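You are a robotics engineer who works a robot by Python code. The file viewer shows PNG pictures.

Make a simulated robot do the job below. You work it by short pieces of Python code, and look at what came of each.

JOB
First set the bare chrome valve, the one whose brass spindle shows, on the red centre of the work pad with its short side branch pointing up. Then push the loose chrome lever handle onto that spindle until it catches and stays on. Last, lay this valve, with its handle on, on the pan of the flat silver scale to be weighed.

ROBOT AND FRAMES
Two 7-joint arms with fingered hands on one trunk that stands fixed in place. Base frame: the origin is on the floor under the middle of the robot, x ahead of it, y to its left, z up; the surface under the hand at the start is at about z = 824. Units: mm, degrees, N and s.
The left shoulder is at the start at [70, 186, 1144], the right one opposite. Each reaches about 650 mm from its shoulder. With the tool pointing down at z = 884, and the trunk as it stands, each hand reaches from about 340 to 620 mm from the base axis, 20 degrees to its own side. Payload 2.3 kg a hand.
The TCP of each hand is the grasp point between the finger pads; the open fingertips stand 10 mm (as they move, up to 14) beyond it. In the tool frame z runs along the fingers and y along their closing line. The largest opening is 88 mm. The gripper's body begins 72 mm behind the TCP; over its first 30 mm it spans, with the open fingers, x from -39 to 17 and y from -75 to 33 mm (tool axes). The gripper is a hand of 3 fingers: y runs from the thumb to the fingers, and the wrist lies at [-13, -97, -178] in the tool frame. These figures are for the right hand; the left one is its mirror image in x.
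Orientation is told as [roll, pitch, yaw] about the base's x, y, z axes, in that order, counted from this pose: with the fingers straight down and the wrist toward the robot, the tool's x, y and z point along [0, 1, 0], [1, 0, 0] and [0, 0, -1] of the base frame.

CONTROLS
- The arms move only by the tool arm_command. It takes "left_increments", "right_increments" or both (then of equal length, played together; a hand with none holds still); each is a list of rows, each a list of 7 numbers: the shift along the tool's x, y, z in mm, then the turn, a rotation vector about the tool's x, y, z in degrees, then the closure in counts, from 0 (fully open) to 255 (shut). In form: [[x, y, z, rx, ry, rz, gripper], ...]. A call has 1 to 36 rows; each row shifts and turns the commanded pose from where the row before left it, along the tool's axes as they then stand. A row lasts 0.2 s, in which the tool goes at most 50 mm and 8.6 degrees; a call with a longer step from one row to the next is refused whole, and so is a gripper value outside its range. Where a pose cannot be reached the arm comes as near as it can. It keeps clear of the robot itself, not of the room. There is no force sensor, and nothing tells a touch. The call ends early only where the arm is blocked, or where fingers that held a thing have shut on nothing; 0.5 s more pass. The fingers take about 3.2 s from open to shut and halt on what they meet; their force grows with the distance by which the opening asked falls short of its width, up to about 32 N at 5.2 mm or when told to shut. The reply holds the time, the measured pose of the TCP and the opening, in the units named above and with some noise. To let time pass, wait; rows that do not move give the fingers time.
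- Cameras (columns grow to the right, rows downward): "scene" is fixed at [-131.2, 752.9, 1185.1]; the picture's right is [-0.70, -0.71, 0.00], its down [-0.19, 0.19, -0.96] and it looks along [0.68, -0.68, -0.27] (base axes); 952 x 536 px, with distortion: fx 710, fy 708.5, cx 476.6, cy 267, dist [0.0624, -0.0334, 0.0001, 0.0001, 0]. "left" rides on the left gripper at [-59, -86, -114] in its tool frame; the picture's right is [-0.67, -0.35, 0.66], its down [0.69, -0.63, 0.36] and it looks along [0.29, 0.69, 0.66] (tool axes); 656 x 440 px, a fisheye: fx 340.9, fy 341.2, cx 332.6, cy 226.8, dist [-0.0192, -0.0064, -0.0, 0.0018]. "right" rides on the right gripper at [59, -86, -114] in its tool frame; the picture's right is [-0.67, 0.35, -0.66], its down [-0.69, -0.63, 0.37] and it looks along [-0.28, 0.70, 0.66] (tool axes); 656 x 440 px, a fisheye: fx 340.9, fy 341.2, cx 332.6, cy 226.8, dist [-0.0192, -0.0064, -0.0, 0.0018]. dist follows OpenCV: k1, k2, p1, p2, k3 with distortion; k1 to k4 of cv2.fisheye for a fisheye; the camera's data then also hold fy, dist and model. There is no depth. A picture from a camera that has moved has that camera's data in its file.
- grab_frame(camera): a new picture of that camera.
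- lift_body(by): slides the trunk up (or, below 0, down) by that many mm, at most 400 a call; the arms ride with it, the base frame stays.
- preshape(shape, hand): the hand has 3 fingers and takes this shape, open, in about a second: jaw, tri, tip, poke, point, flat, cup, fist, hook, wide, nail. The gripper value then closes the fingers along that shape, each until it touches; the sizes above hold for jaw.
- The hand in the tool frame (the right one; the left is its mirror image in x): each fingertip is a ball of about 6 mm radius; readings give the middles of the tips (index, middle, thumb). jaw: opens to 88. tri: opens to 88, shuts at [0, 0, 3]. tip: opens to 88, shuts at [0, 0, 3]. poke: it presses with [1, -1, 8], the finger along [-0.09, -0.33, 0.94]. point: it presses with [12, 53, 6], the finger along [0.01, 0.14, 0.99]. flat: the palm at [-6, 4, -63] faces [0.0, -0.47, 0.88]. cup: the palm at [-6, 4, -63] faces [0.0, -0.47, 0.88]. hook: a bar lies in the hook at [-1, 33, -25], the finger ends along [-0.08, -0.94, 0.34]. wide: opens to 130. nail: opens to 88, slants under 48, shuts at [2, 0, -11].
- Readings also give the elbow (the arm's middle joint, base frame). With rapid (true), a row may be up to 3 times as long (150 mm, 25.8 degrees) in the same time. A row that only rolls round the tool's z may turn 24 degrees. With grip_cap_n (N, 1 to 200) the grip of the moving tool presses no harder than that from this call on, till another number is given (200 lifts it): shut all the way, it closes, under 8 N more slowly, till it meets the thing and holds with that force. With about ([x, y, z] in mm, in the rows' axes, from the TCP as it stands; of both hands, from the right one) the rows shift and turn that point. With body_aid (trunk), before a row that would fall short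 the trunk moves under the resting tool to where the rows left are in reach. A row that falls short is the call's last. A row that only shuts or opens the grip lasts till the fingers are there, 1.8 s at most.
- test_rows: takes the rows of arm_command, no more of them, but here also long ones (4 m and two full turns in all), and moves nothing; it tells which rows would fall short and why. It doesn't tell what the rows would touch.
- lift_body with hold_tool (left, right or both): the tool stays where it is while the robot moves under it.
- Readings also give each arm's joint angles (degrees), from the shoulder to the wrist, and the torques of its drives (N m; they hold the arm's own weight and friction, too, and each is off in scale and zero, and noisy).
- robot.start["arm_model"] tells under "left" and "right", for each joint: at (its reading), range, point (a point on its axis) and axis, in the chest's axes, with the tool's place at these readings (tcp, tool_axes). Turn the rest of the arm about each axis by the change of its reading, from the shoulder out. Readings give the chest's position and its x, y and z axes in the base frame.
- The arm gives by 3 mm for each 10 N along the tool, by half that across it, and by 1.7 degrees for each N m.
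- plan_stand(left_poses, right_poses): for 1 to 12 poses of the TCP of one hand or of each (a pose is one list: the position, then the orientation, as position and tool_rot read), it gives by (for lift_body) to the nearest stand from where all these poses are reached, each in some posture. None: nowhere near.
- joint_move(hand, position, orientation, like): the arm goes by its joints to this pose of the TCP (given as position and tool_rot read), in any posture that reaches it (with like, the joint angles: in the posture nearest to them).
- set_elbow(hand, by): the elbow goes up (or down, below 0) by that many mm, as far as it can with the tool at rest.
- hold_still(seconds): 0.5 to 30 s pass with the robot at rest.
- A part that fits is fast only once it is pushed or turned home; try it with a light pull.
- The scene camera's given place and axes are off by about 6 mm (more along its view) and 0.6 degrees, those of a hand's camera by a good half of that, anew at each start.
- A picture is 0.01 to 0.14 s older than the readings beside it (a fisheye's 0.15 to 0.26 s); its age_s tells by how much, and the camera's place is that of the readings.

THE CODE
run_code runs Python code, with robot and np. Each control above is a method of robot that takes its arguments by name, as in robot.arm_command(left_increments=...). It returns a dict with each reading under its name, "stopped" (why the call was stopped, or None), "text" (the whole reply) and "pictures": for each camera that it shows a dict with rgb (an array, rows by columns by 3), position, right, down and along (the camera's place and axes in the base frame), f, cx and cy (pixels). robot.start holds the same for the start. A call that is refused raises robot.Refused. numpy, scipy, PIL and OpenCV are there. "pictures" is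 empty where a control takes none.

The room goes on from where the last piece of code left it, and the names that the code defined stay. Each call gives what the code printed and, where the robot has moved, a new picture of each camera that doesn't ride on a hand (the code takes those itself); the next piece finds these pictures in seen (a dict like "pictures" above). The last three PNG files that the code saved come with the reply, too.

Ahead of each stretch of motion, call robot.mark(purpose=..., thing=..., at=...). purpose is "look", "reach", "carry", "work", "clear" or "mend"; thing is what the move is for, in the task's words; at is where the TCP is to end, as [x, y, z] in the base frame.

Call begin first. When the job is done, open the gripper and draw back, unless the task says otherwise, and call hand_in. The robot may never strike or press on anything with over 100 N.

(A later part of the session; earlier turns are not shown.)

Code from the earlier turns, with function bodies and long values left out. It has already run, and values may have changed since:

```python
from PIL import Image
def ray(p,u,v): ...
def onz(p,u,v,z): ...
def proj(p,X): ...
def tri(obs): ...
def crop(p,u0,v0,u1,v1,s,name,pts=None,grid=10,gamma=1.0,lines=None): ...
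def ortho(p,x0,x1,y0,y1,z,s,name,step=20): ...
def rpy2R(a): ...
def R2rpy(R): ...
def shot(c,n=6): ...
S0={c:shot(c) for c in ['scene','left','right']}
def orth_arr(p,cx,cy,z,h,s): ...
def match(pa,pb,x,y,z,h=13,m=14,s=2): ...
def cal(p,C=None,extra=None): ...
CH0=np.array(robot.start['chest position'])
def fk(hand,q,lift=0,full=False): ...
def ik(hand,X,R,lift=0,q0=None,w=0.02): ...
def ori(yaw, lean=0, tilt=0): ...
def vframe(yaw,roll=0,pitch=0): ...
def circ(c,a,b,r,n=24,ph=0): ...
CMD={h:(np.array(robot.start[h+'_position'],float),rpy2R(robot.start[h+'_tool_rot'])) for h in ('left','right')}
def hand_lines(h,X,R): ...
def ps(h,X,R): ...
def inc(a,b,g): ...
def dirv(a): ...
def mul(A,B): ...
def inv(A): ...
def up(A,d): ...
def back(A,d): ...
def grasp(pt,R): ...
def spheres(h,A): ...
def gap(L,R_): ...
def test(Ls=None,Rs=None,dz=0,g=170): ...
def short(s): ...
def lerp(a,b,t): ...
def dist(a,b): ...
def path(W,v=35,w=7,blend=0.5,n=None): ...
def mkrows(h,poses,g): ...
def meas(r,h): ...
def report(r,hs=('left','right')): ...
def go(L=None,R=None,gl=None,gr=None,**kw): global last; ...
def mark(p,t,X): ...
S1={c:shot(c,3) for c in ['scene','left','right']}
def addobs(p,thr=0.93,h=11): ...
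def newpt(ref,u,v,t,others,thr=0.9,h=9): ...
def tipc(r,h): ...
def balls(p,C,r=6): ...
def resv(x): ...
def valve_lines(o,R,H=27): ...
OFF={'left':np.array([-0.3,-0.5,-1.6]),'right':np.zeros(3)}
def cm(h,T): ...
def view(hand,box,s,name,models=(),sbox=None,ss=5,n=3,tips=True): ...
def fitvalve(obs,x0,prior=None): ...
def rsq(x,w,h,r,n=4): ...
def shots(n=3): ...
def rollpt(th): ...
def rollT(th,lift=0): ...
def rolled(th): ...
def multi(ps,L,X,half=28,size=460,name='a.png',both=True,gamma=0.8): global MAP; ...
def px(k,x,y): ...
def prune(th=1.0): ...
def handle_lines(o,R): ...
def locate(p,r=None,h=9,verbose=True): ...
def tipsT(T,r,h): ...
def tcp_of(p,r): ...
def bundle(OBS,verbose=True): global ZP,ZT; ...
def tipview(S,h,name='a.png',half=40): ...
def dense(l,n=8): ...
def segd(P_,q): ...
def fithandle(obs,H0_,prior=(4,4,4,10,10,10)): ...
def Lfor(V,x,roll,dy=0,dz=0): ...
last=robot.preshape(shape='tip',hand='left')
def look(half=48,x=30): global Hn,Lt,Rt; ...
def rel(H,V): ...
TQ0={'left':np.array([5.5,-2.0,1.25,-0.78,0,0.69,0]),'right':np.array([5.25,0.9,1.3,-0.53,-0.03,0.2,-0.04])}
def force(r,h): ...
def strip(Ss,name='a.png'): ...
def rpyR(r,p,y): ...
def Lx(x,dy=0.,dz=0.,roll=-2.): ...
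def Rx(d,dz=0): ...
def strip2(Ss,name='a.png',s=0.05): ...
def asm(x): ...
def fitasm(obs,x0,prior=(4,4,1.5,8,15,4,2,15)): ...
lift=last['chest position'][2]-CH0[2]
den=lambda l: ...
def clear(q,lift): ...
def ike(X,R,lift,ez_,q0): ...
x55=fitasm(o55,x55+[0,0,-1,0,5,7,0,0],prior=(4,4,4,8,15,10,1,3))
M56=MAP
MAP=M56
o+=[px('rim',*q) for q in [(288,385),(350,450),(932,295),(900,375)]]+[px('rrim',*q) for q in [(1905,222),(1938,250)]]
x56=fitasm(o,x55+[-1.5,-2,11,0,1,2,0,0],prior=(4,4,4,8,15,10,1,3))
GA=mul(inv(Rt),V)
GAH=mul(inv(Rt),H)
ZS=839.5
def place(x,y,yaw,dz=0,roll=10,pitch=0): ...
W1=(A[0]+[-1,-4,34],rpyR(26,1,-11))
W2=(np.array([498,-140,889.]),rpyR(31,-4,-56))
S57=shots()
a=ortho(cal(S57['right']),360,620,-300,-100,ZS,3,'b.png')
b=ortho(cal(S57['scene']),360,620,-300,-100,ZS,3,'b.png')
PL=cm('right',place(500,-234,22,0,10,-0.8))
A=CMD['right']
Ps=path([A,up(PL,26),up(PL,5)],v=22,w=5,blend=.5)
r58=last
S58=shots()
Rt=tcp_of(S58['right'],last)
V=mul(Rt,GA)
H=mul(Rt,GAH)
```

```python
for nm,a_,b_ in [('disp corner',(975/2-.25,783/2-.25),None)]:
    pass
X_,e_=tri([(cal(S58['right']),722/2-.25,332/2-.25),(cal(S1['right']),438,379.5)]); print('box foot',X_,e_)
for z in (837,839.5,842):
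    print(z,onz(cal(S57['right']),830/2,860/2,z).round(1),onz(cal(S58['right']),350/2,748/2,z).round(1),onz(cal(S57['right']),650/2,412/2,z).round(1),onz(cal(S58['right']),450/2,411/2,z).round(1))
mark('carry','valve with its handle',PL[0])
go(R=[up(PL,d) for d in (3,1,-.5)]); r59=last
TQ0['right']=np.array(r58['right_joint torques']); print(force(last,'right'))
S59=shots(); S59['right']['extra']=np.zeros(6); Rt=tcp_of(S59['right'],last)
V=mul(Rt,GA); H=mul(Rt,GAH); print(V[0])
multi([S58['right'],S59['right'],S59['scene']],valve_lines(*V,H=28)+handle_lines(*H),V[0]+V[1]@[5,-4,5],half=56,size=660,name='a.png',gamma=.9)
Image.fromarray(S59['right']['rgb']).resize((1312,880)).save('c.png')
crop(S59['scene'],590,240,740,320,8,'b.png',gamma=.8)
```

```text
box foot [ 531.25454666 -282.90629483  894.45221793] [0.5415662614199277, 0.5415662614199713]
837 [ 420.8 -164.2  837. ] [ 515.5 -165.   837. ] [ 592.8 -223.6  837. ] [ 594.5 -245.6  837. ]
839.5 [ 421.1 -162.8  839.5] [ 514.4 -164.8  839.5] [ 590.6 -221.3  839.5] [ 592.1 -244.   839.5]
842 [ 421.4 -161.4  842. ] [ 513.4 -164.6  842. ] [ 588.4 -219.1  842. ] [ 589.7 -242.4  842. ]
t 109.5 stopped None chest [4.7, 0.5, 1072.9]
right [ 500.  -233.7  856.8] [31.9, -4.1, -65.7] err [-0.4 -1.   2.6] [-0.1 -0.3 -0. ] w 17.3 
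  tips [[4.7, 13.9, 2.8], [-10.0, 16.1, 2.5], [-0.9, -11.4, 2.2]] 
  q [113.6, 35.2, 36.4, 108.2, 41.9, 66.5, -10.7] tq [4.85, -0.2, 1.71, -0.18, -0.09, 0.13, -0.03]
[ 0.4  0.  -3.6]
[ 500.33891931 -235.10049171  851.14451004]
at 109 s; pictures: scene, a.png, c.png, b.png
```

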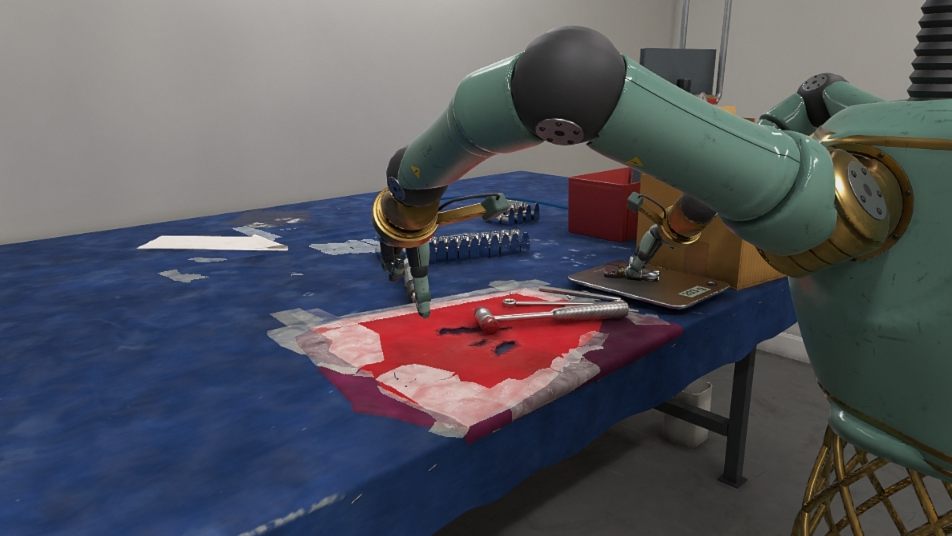

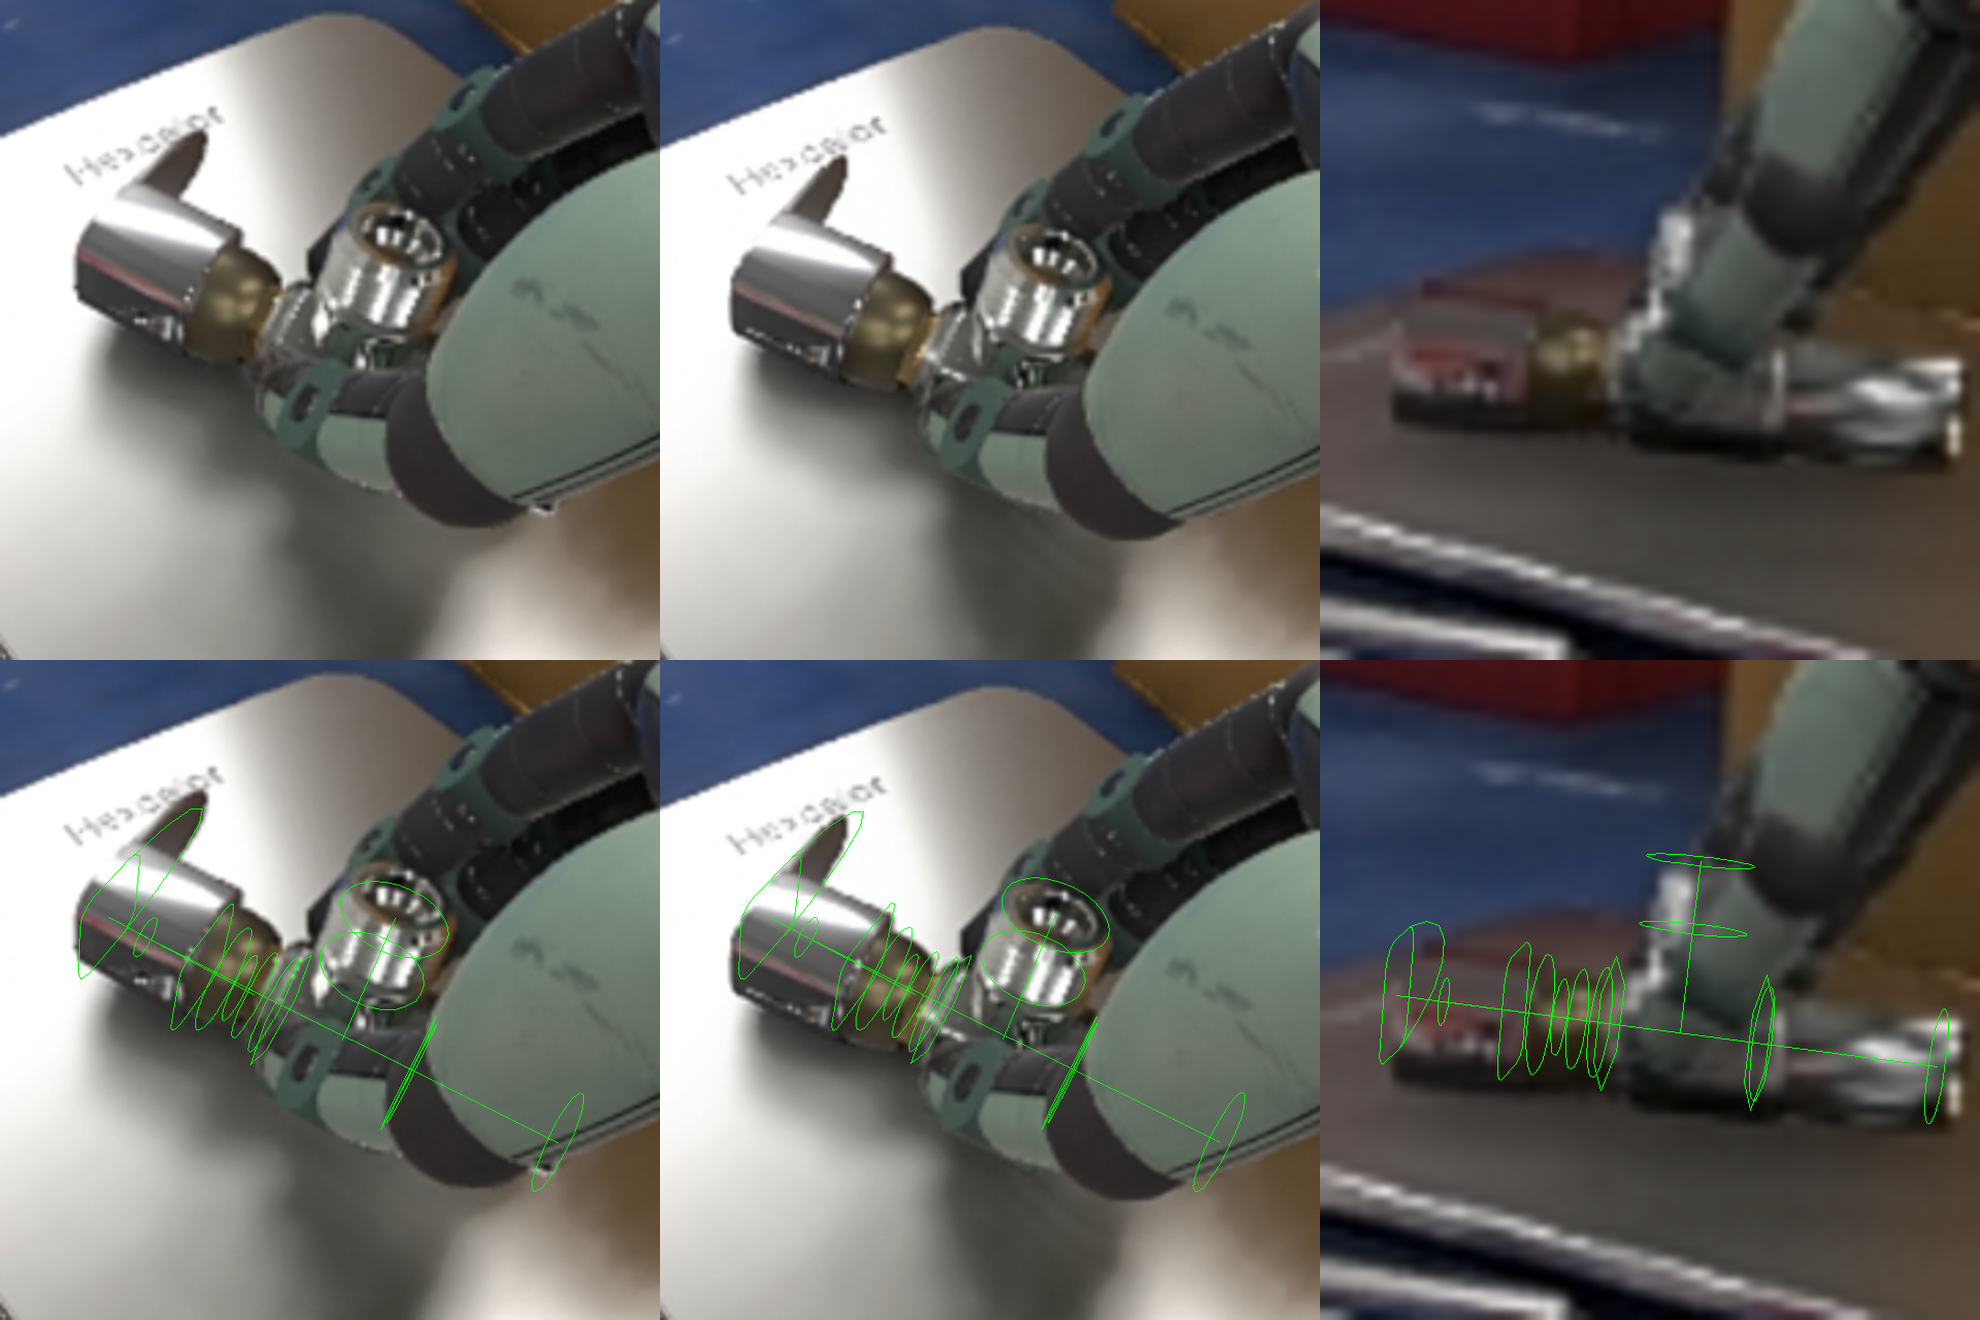

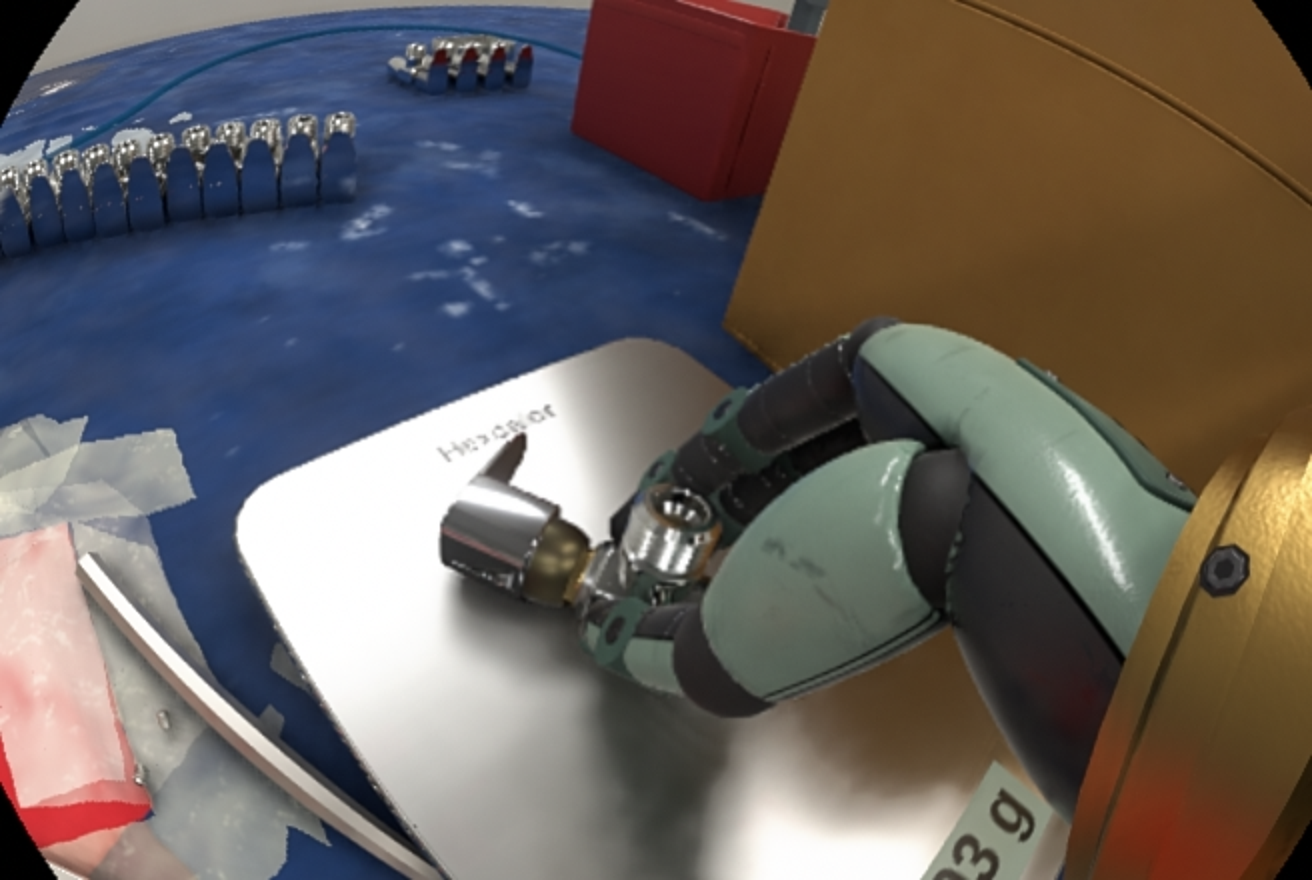

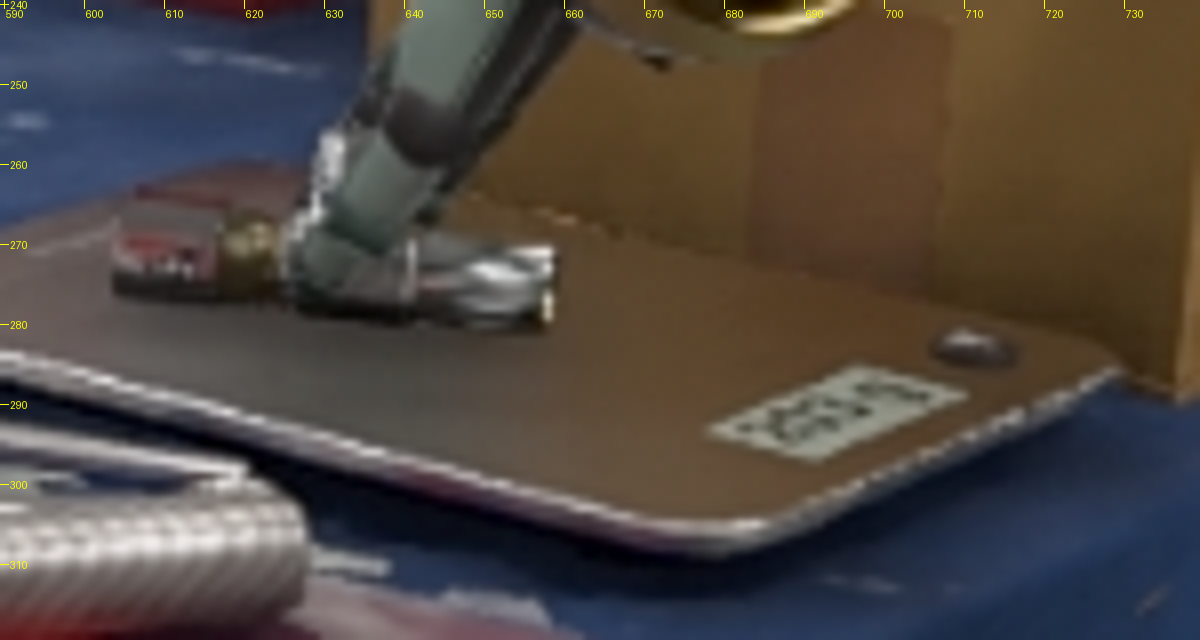

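```python
A=CMD['right']; B=up(A,1.2); E=(np.array([492,-185,950.]),rpyR(30,-3,-62))
mark('clear','valve with its handle',E[0])
Ps=[up(A,.6),B,B,B]+path([B,up(A,62),E],v=18,w=5,blend=.35)
g=[200,182,160,140]+list(np.linspace(125,0,len(Ps)-4))
go(R=Ps,gr=g)
print(last['right_elbow'],clear(np.array(last['right_joint angles']),last['chest position'][2]-CH0[2]))
S60=shots(); S60['right']['extra']=np.zeros(6)
multi([S60['right'],S60['scene']],valve_lines(*V,H=28)+handle_lines(*H),V[0]+V[1]@[5,-4,5],half=60,size=660,name='a.png',gamma=.9); M60=MAP
Image.fromarray(S60['right']['rgb']).resize((1312,880)).save('c.png')
crop(S60['scene'],560,240,740,320,8,'b.png',gamma=.8)
```

```text
t 113.4 stopped None chest [4.8, 0.8, 1073.4]
right [ 491.3 -186.6  950.7] [30.1, -3.2, -61.8] err [-0.7 -1.6  0.7] [-0.1 -0.2  0.2] w 82.3 
  tips [[4.6, 47.0, 2.4], [-9.0, 49.8, 3.1], [0.0, -49.9, 1.4]] 
  q [129.8, 32.3, 44.6, 112.7, 62.8, 71.0, -25.3] tq [5.6, 0.27, 1.93, -1.05, -0.42, 0.09, 0.0]
[235.5, -294.7, 1188.4] 94
at 113 s; pictures: scene, a.png, c.png, b.png
```

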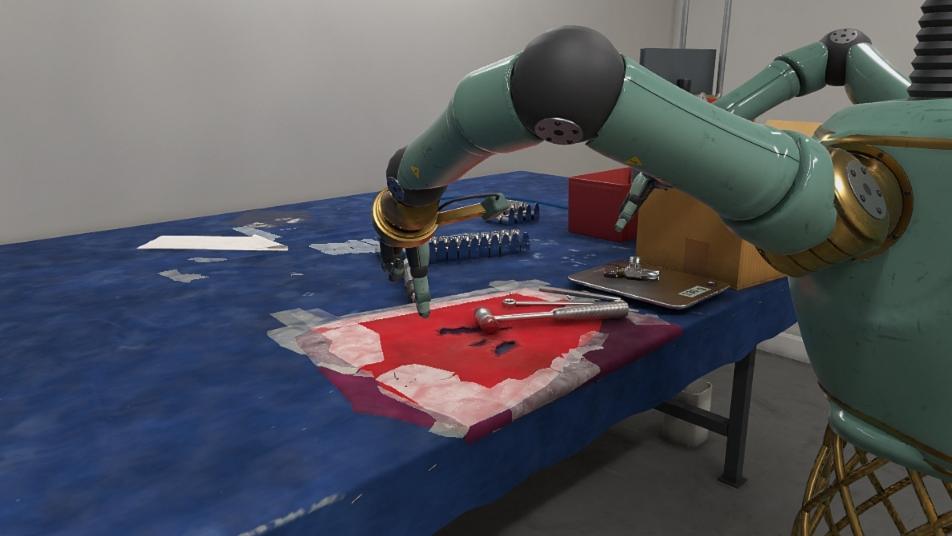

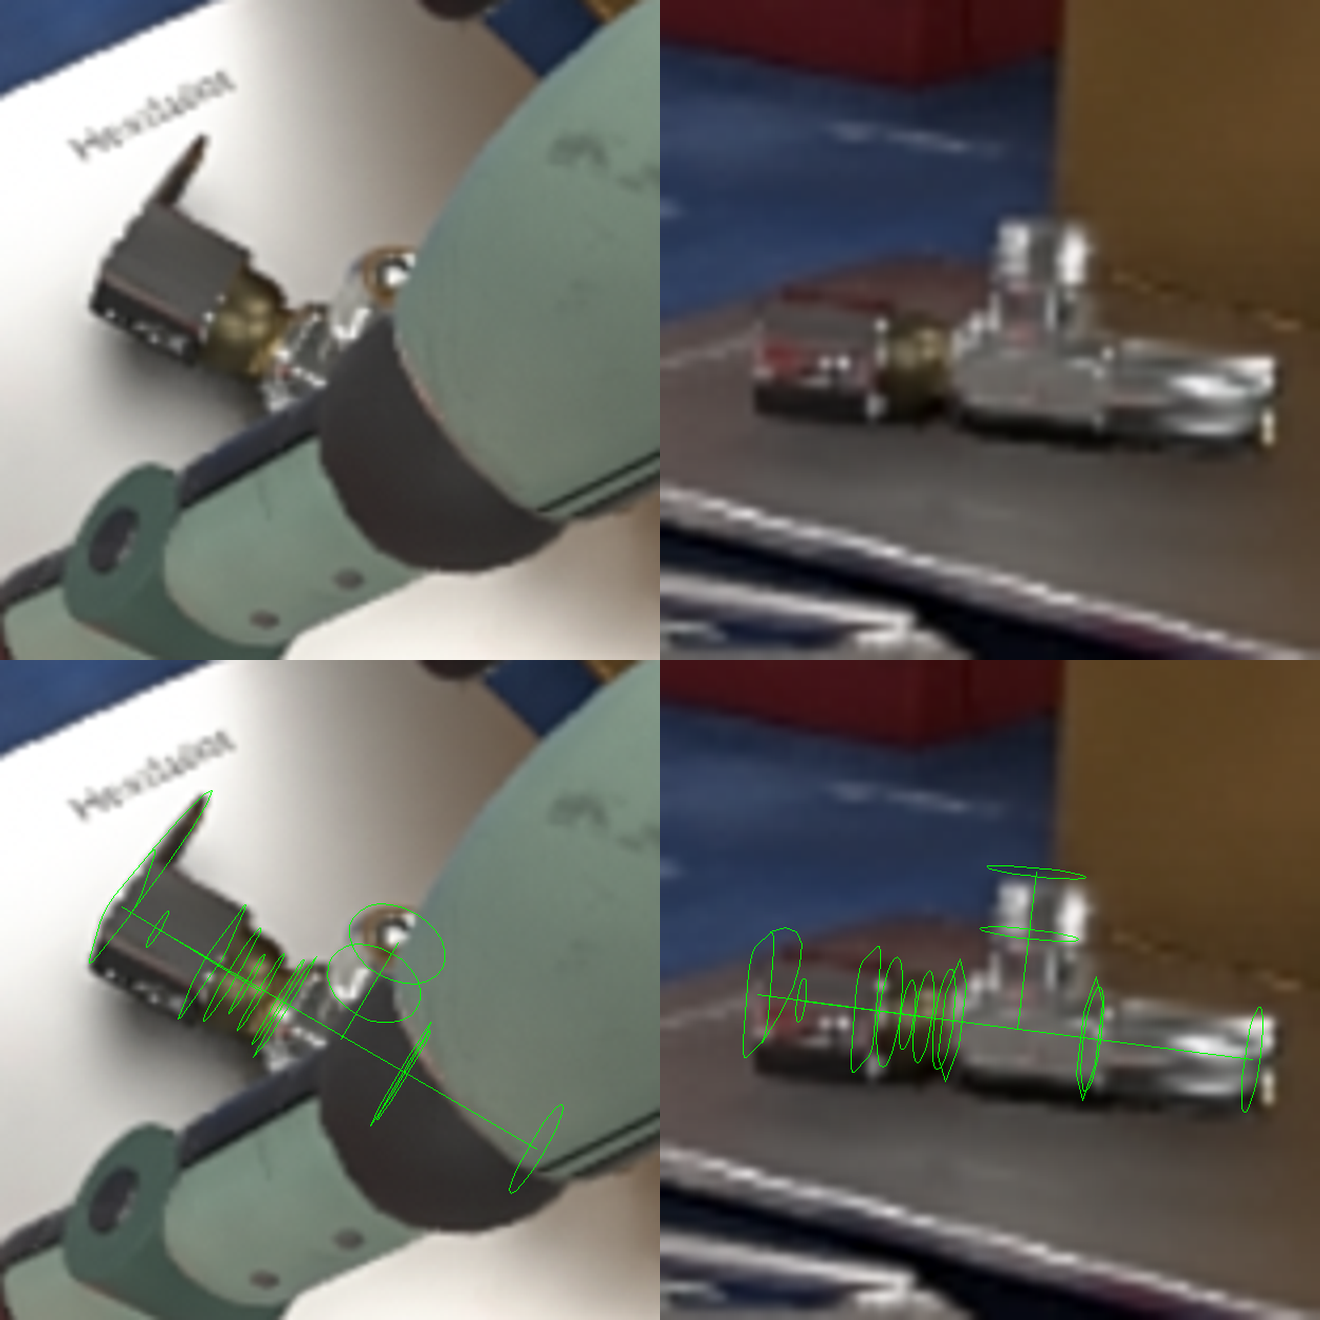

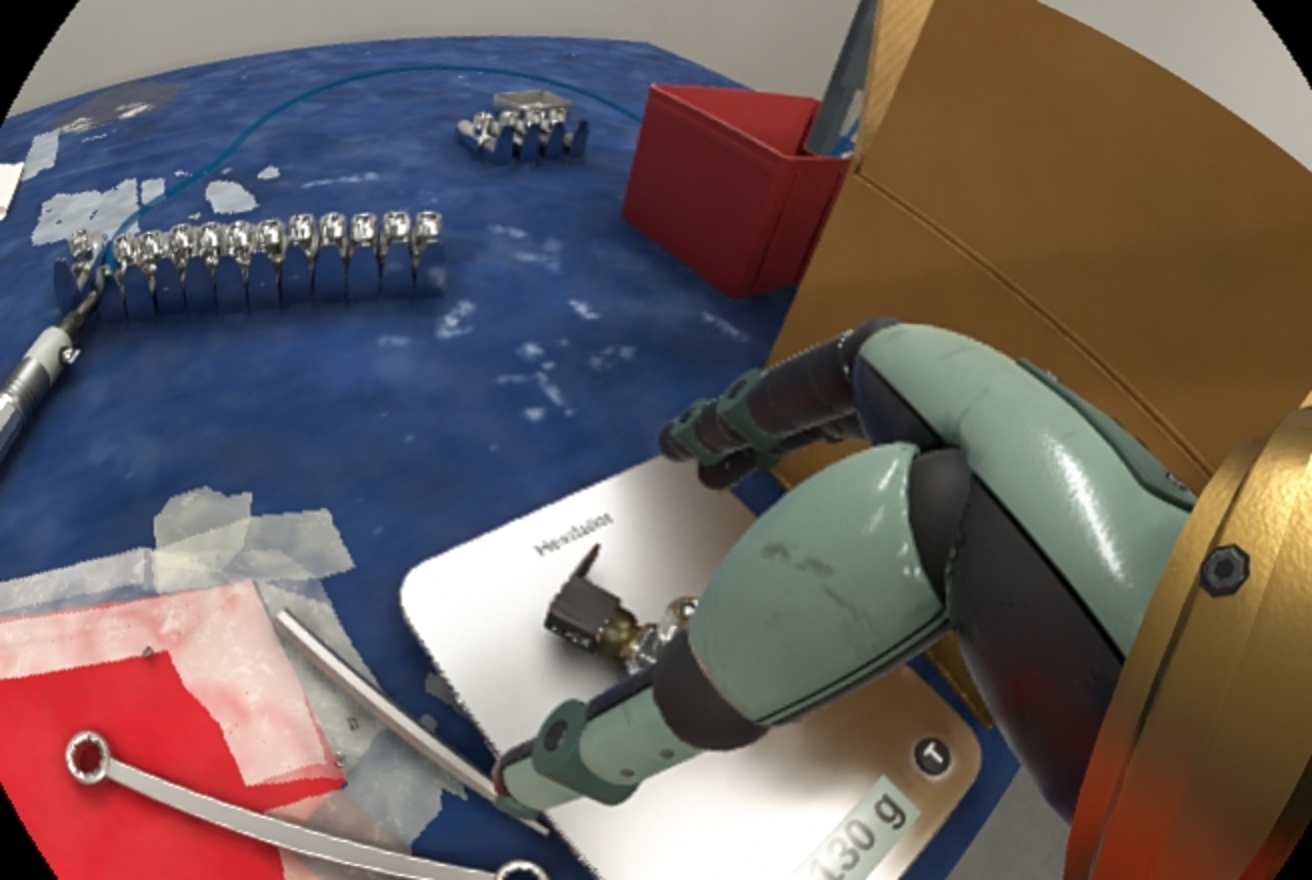

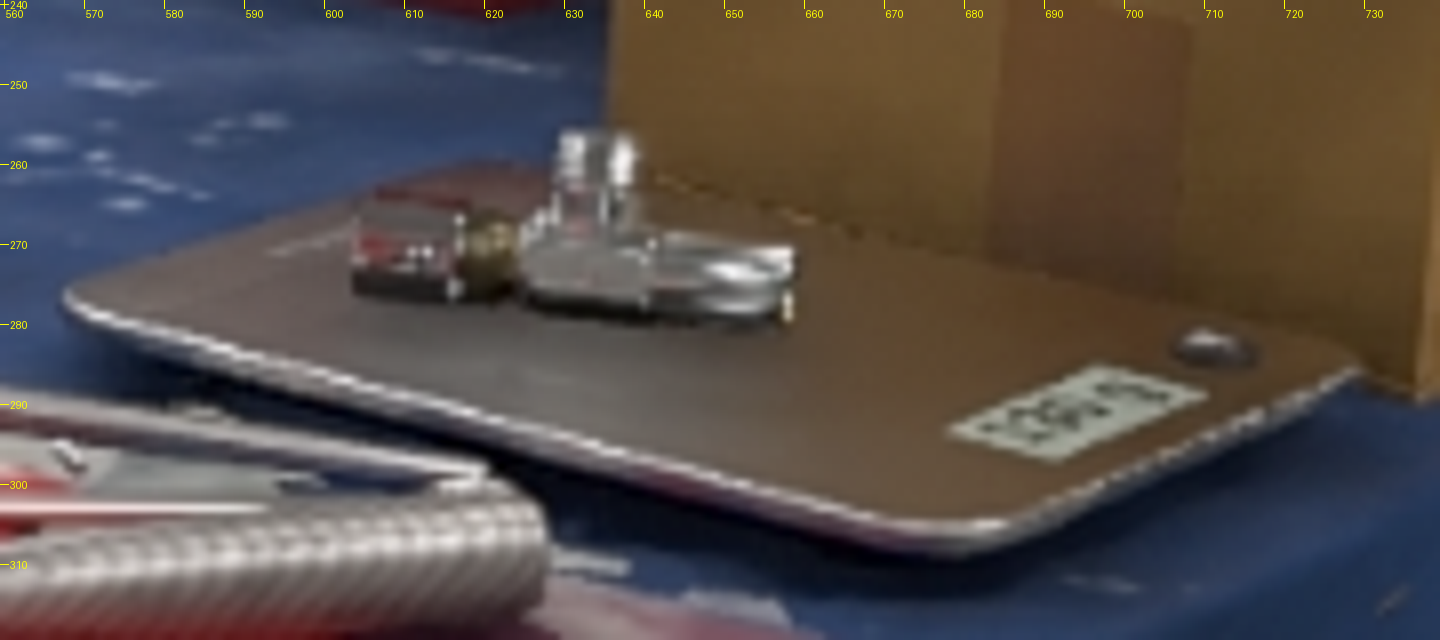

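```python
a=crop(S0['scene'],260,90,800,450,2,'a.png',grid=0); b=crop(S60['scene'],260,90,800,450,2,'a.png',grid=0)
d=np.clip(np.abs(np.array(a).astype(int)-np.array(b)).astype(int)*3,0,255).astype(np.uint8)
Image.fromarray(np.vstack([np.array(a),np.array(b)])).save('a.png'); Image.fromarray(d).save('b.png')
```

```text
at 113 s; pictures: a.png, b.png
```

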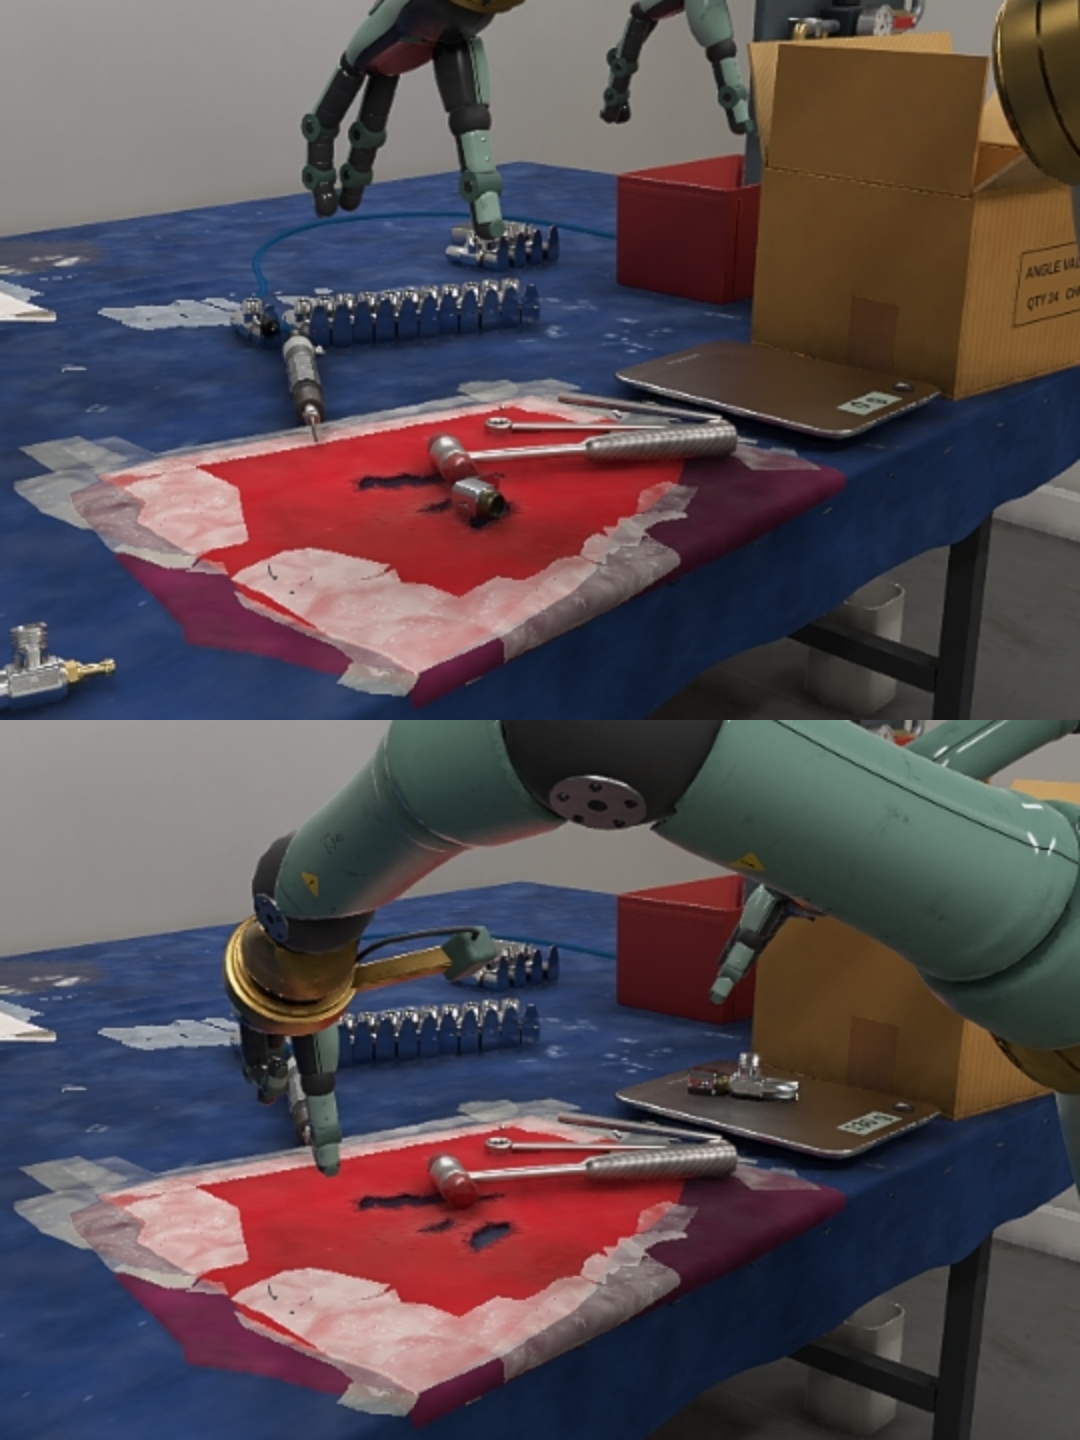

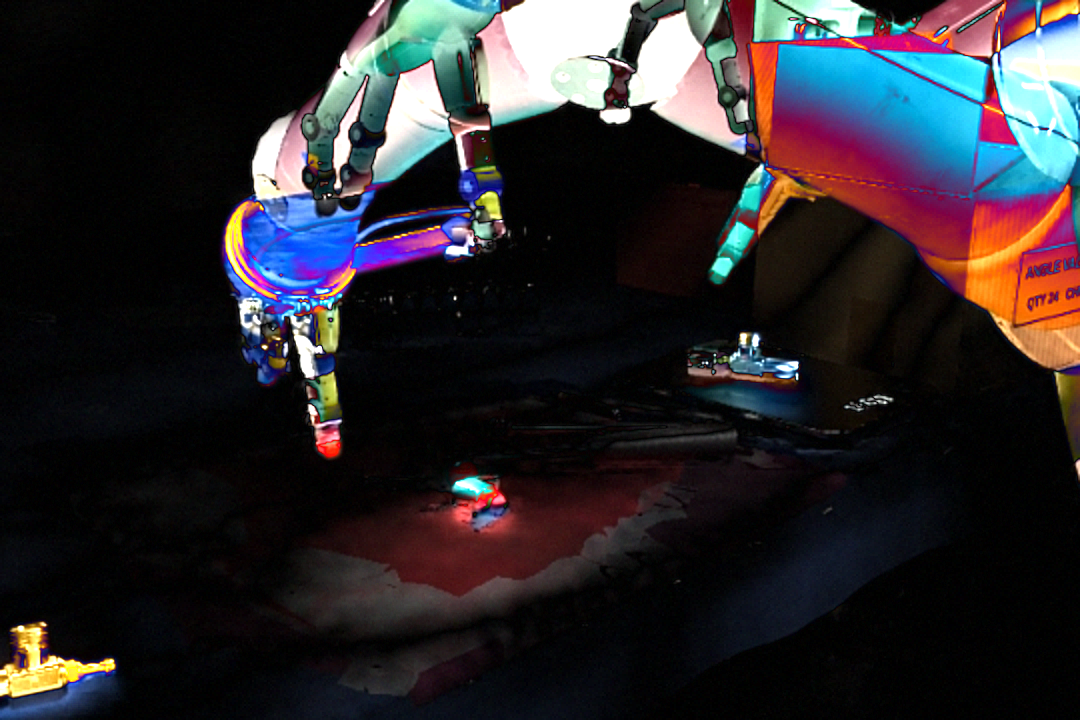

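Request:
hand_in()

```text
Handed in.
```

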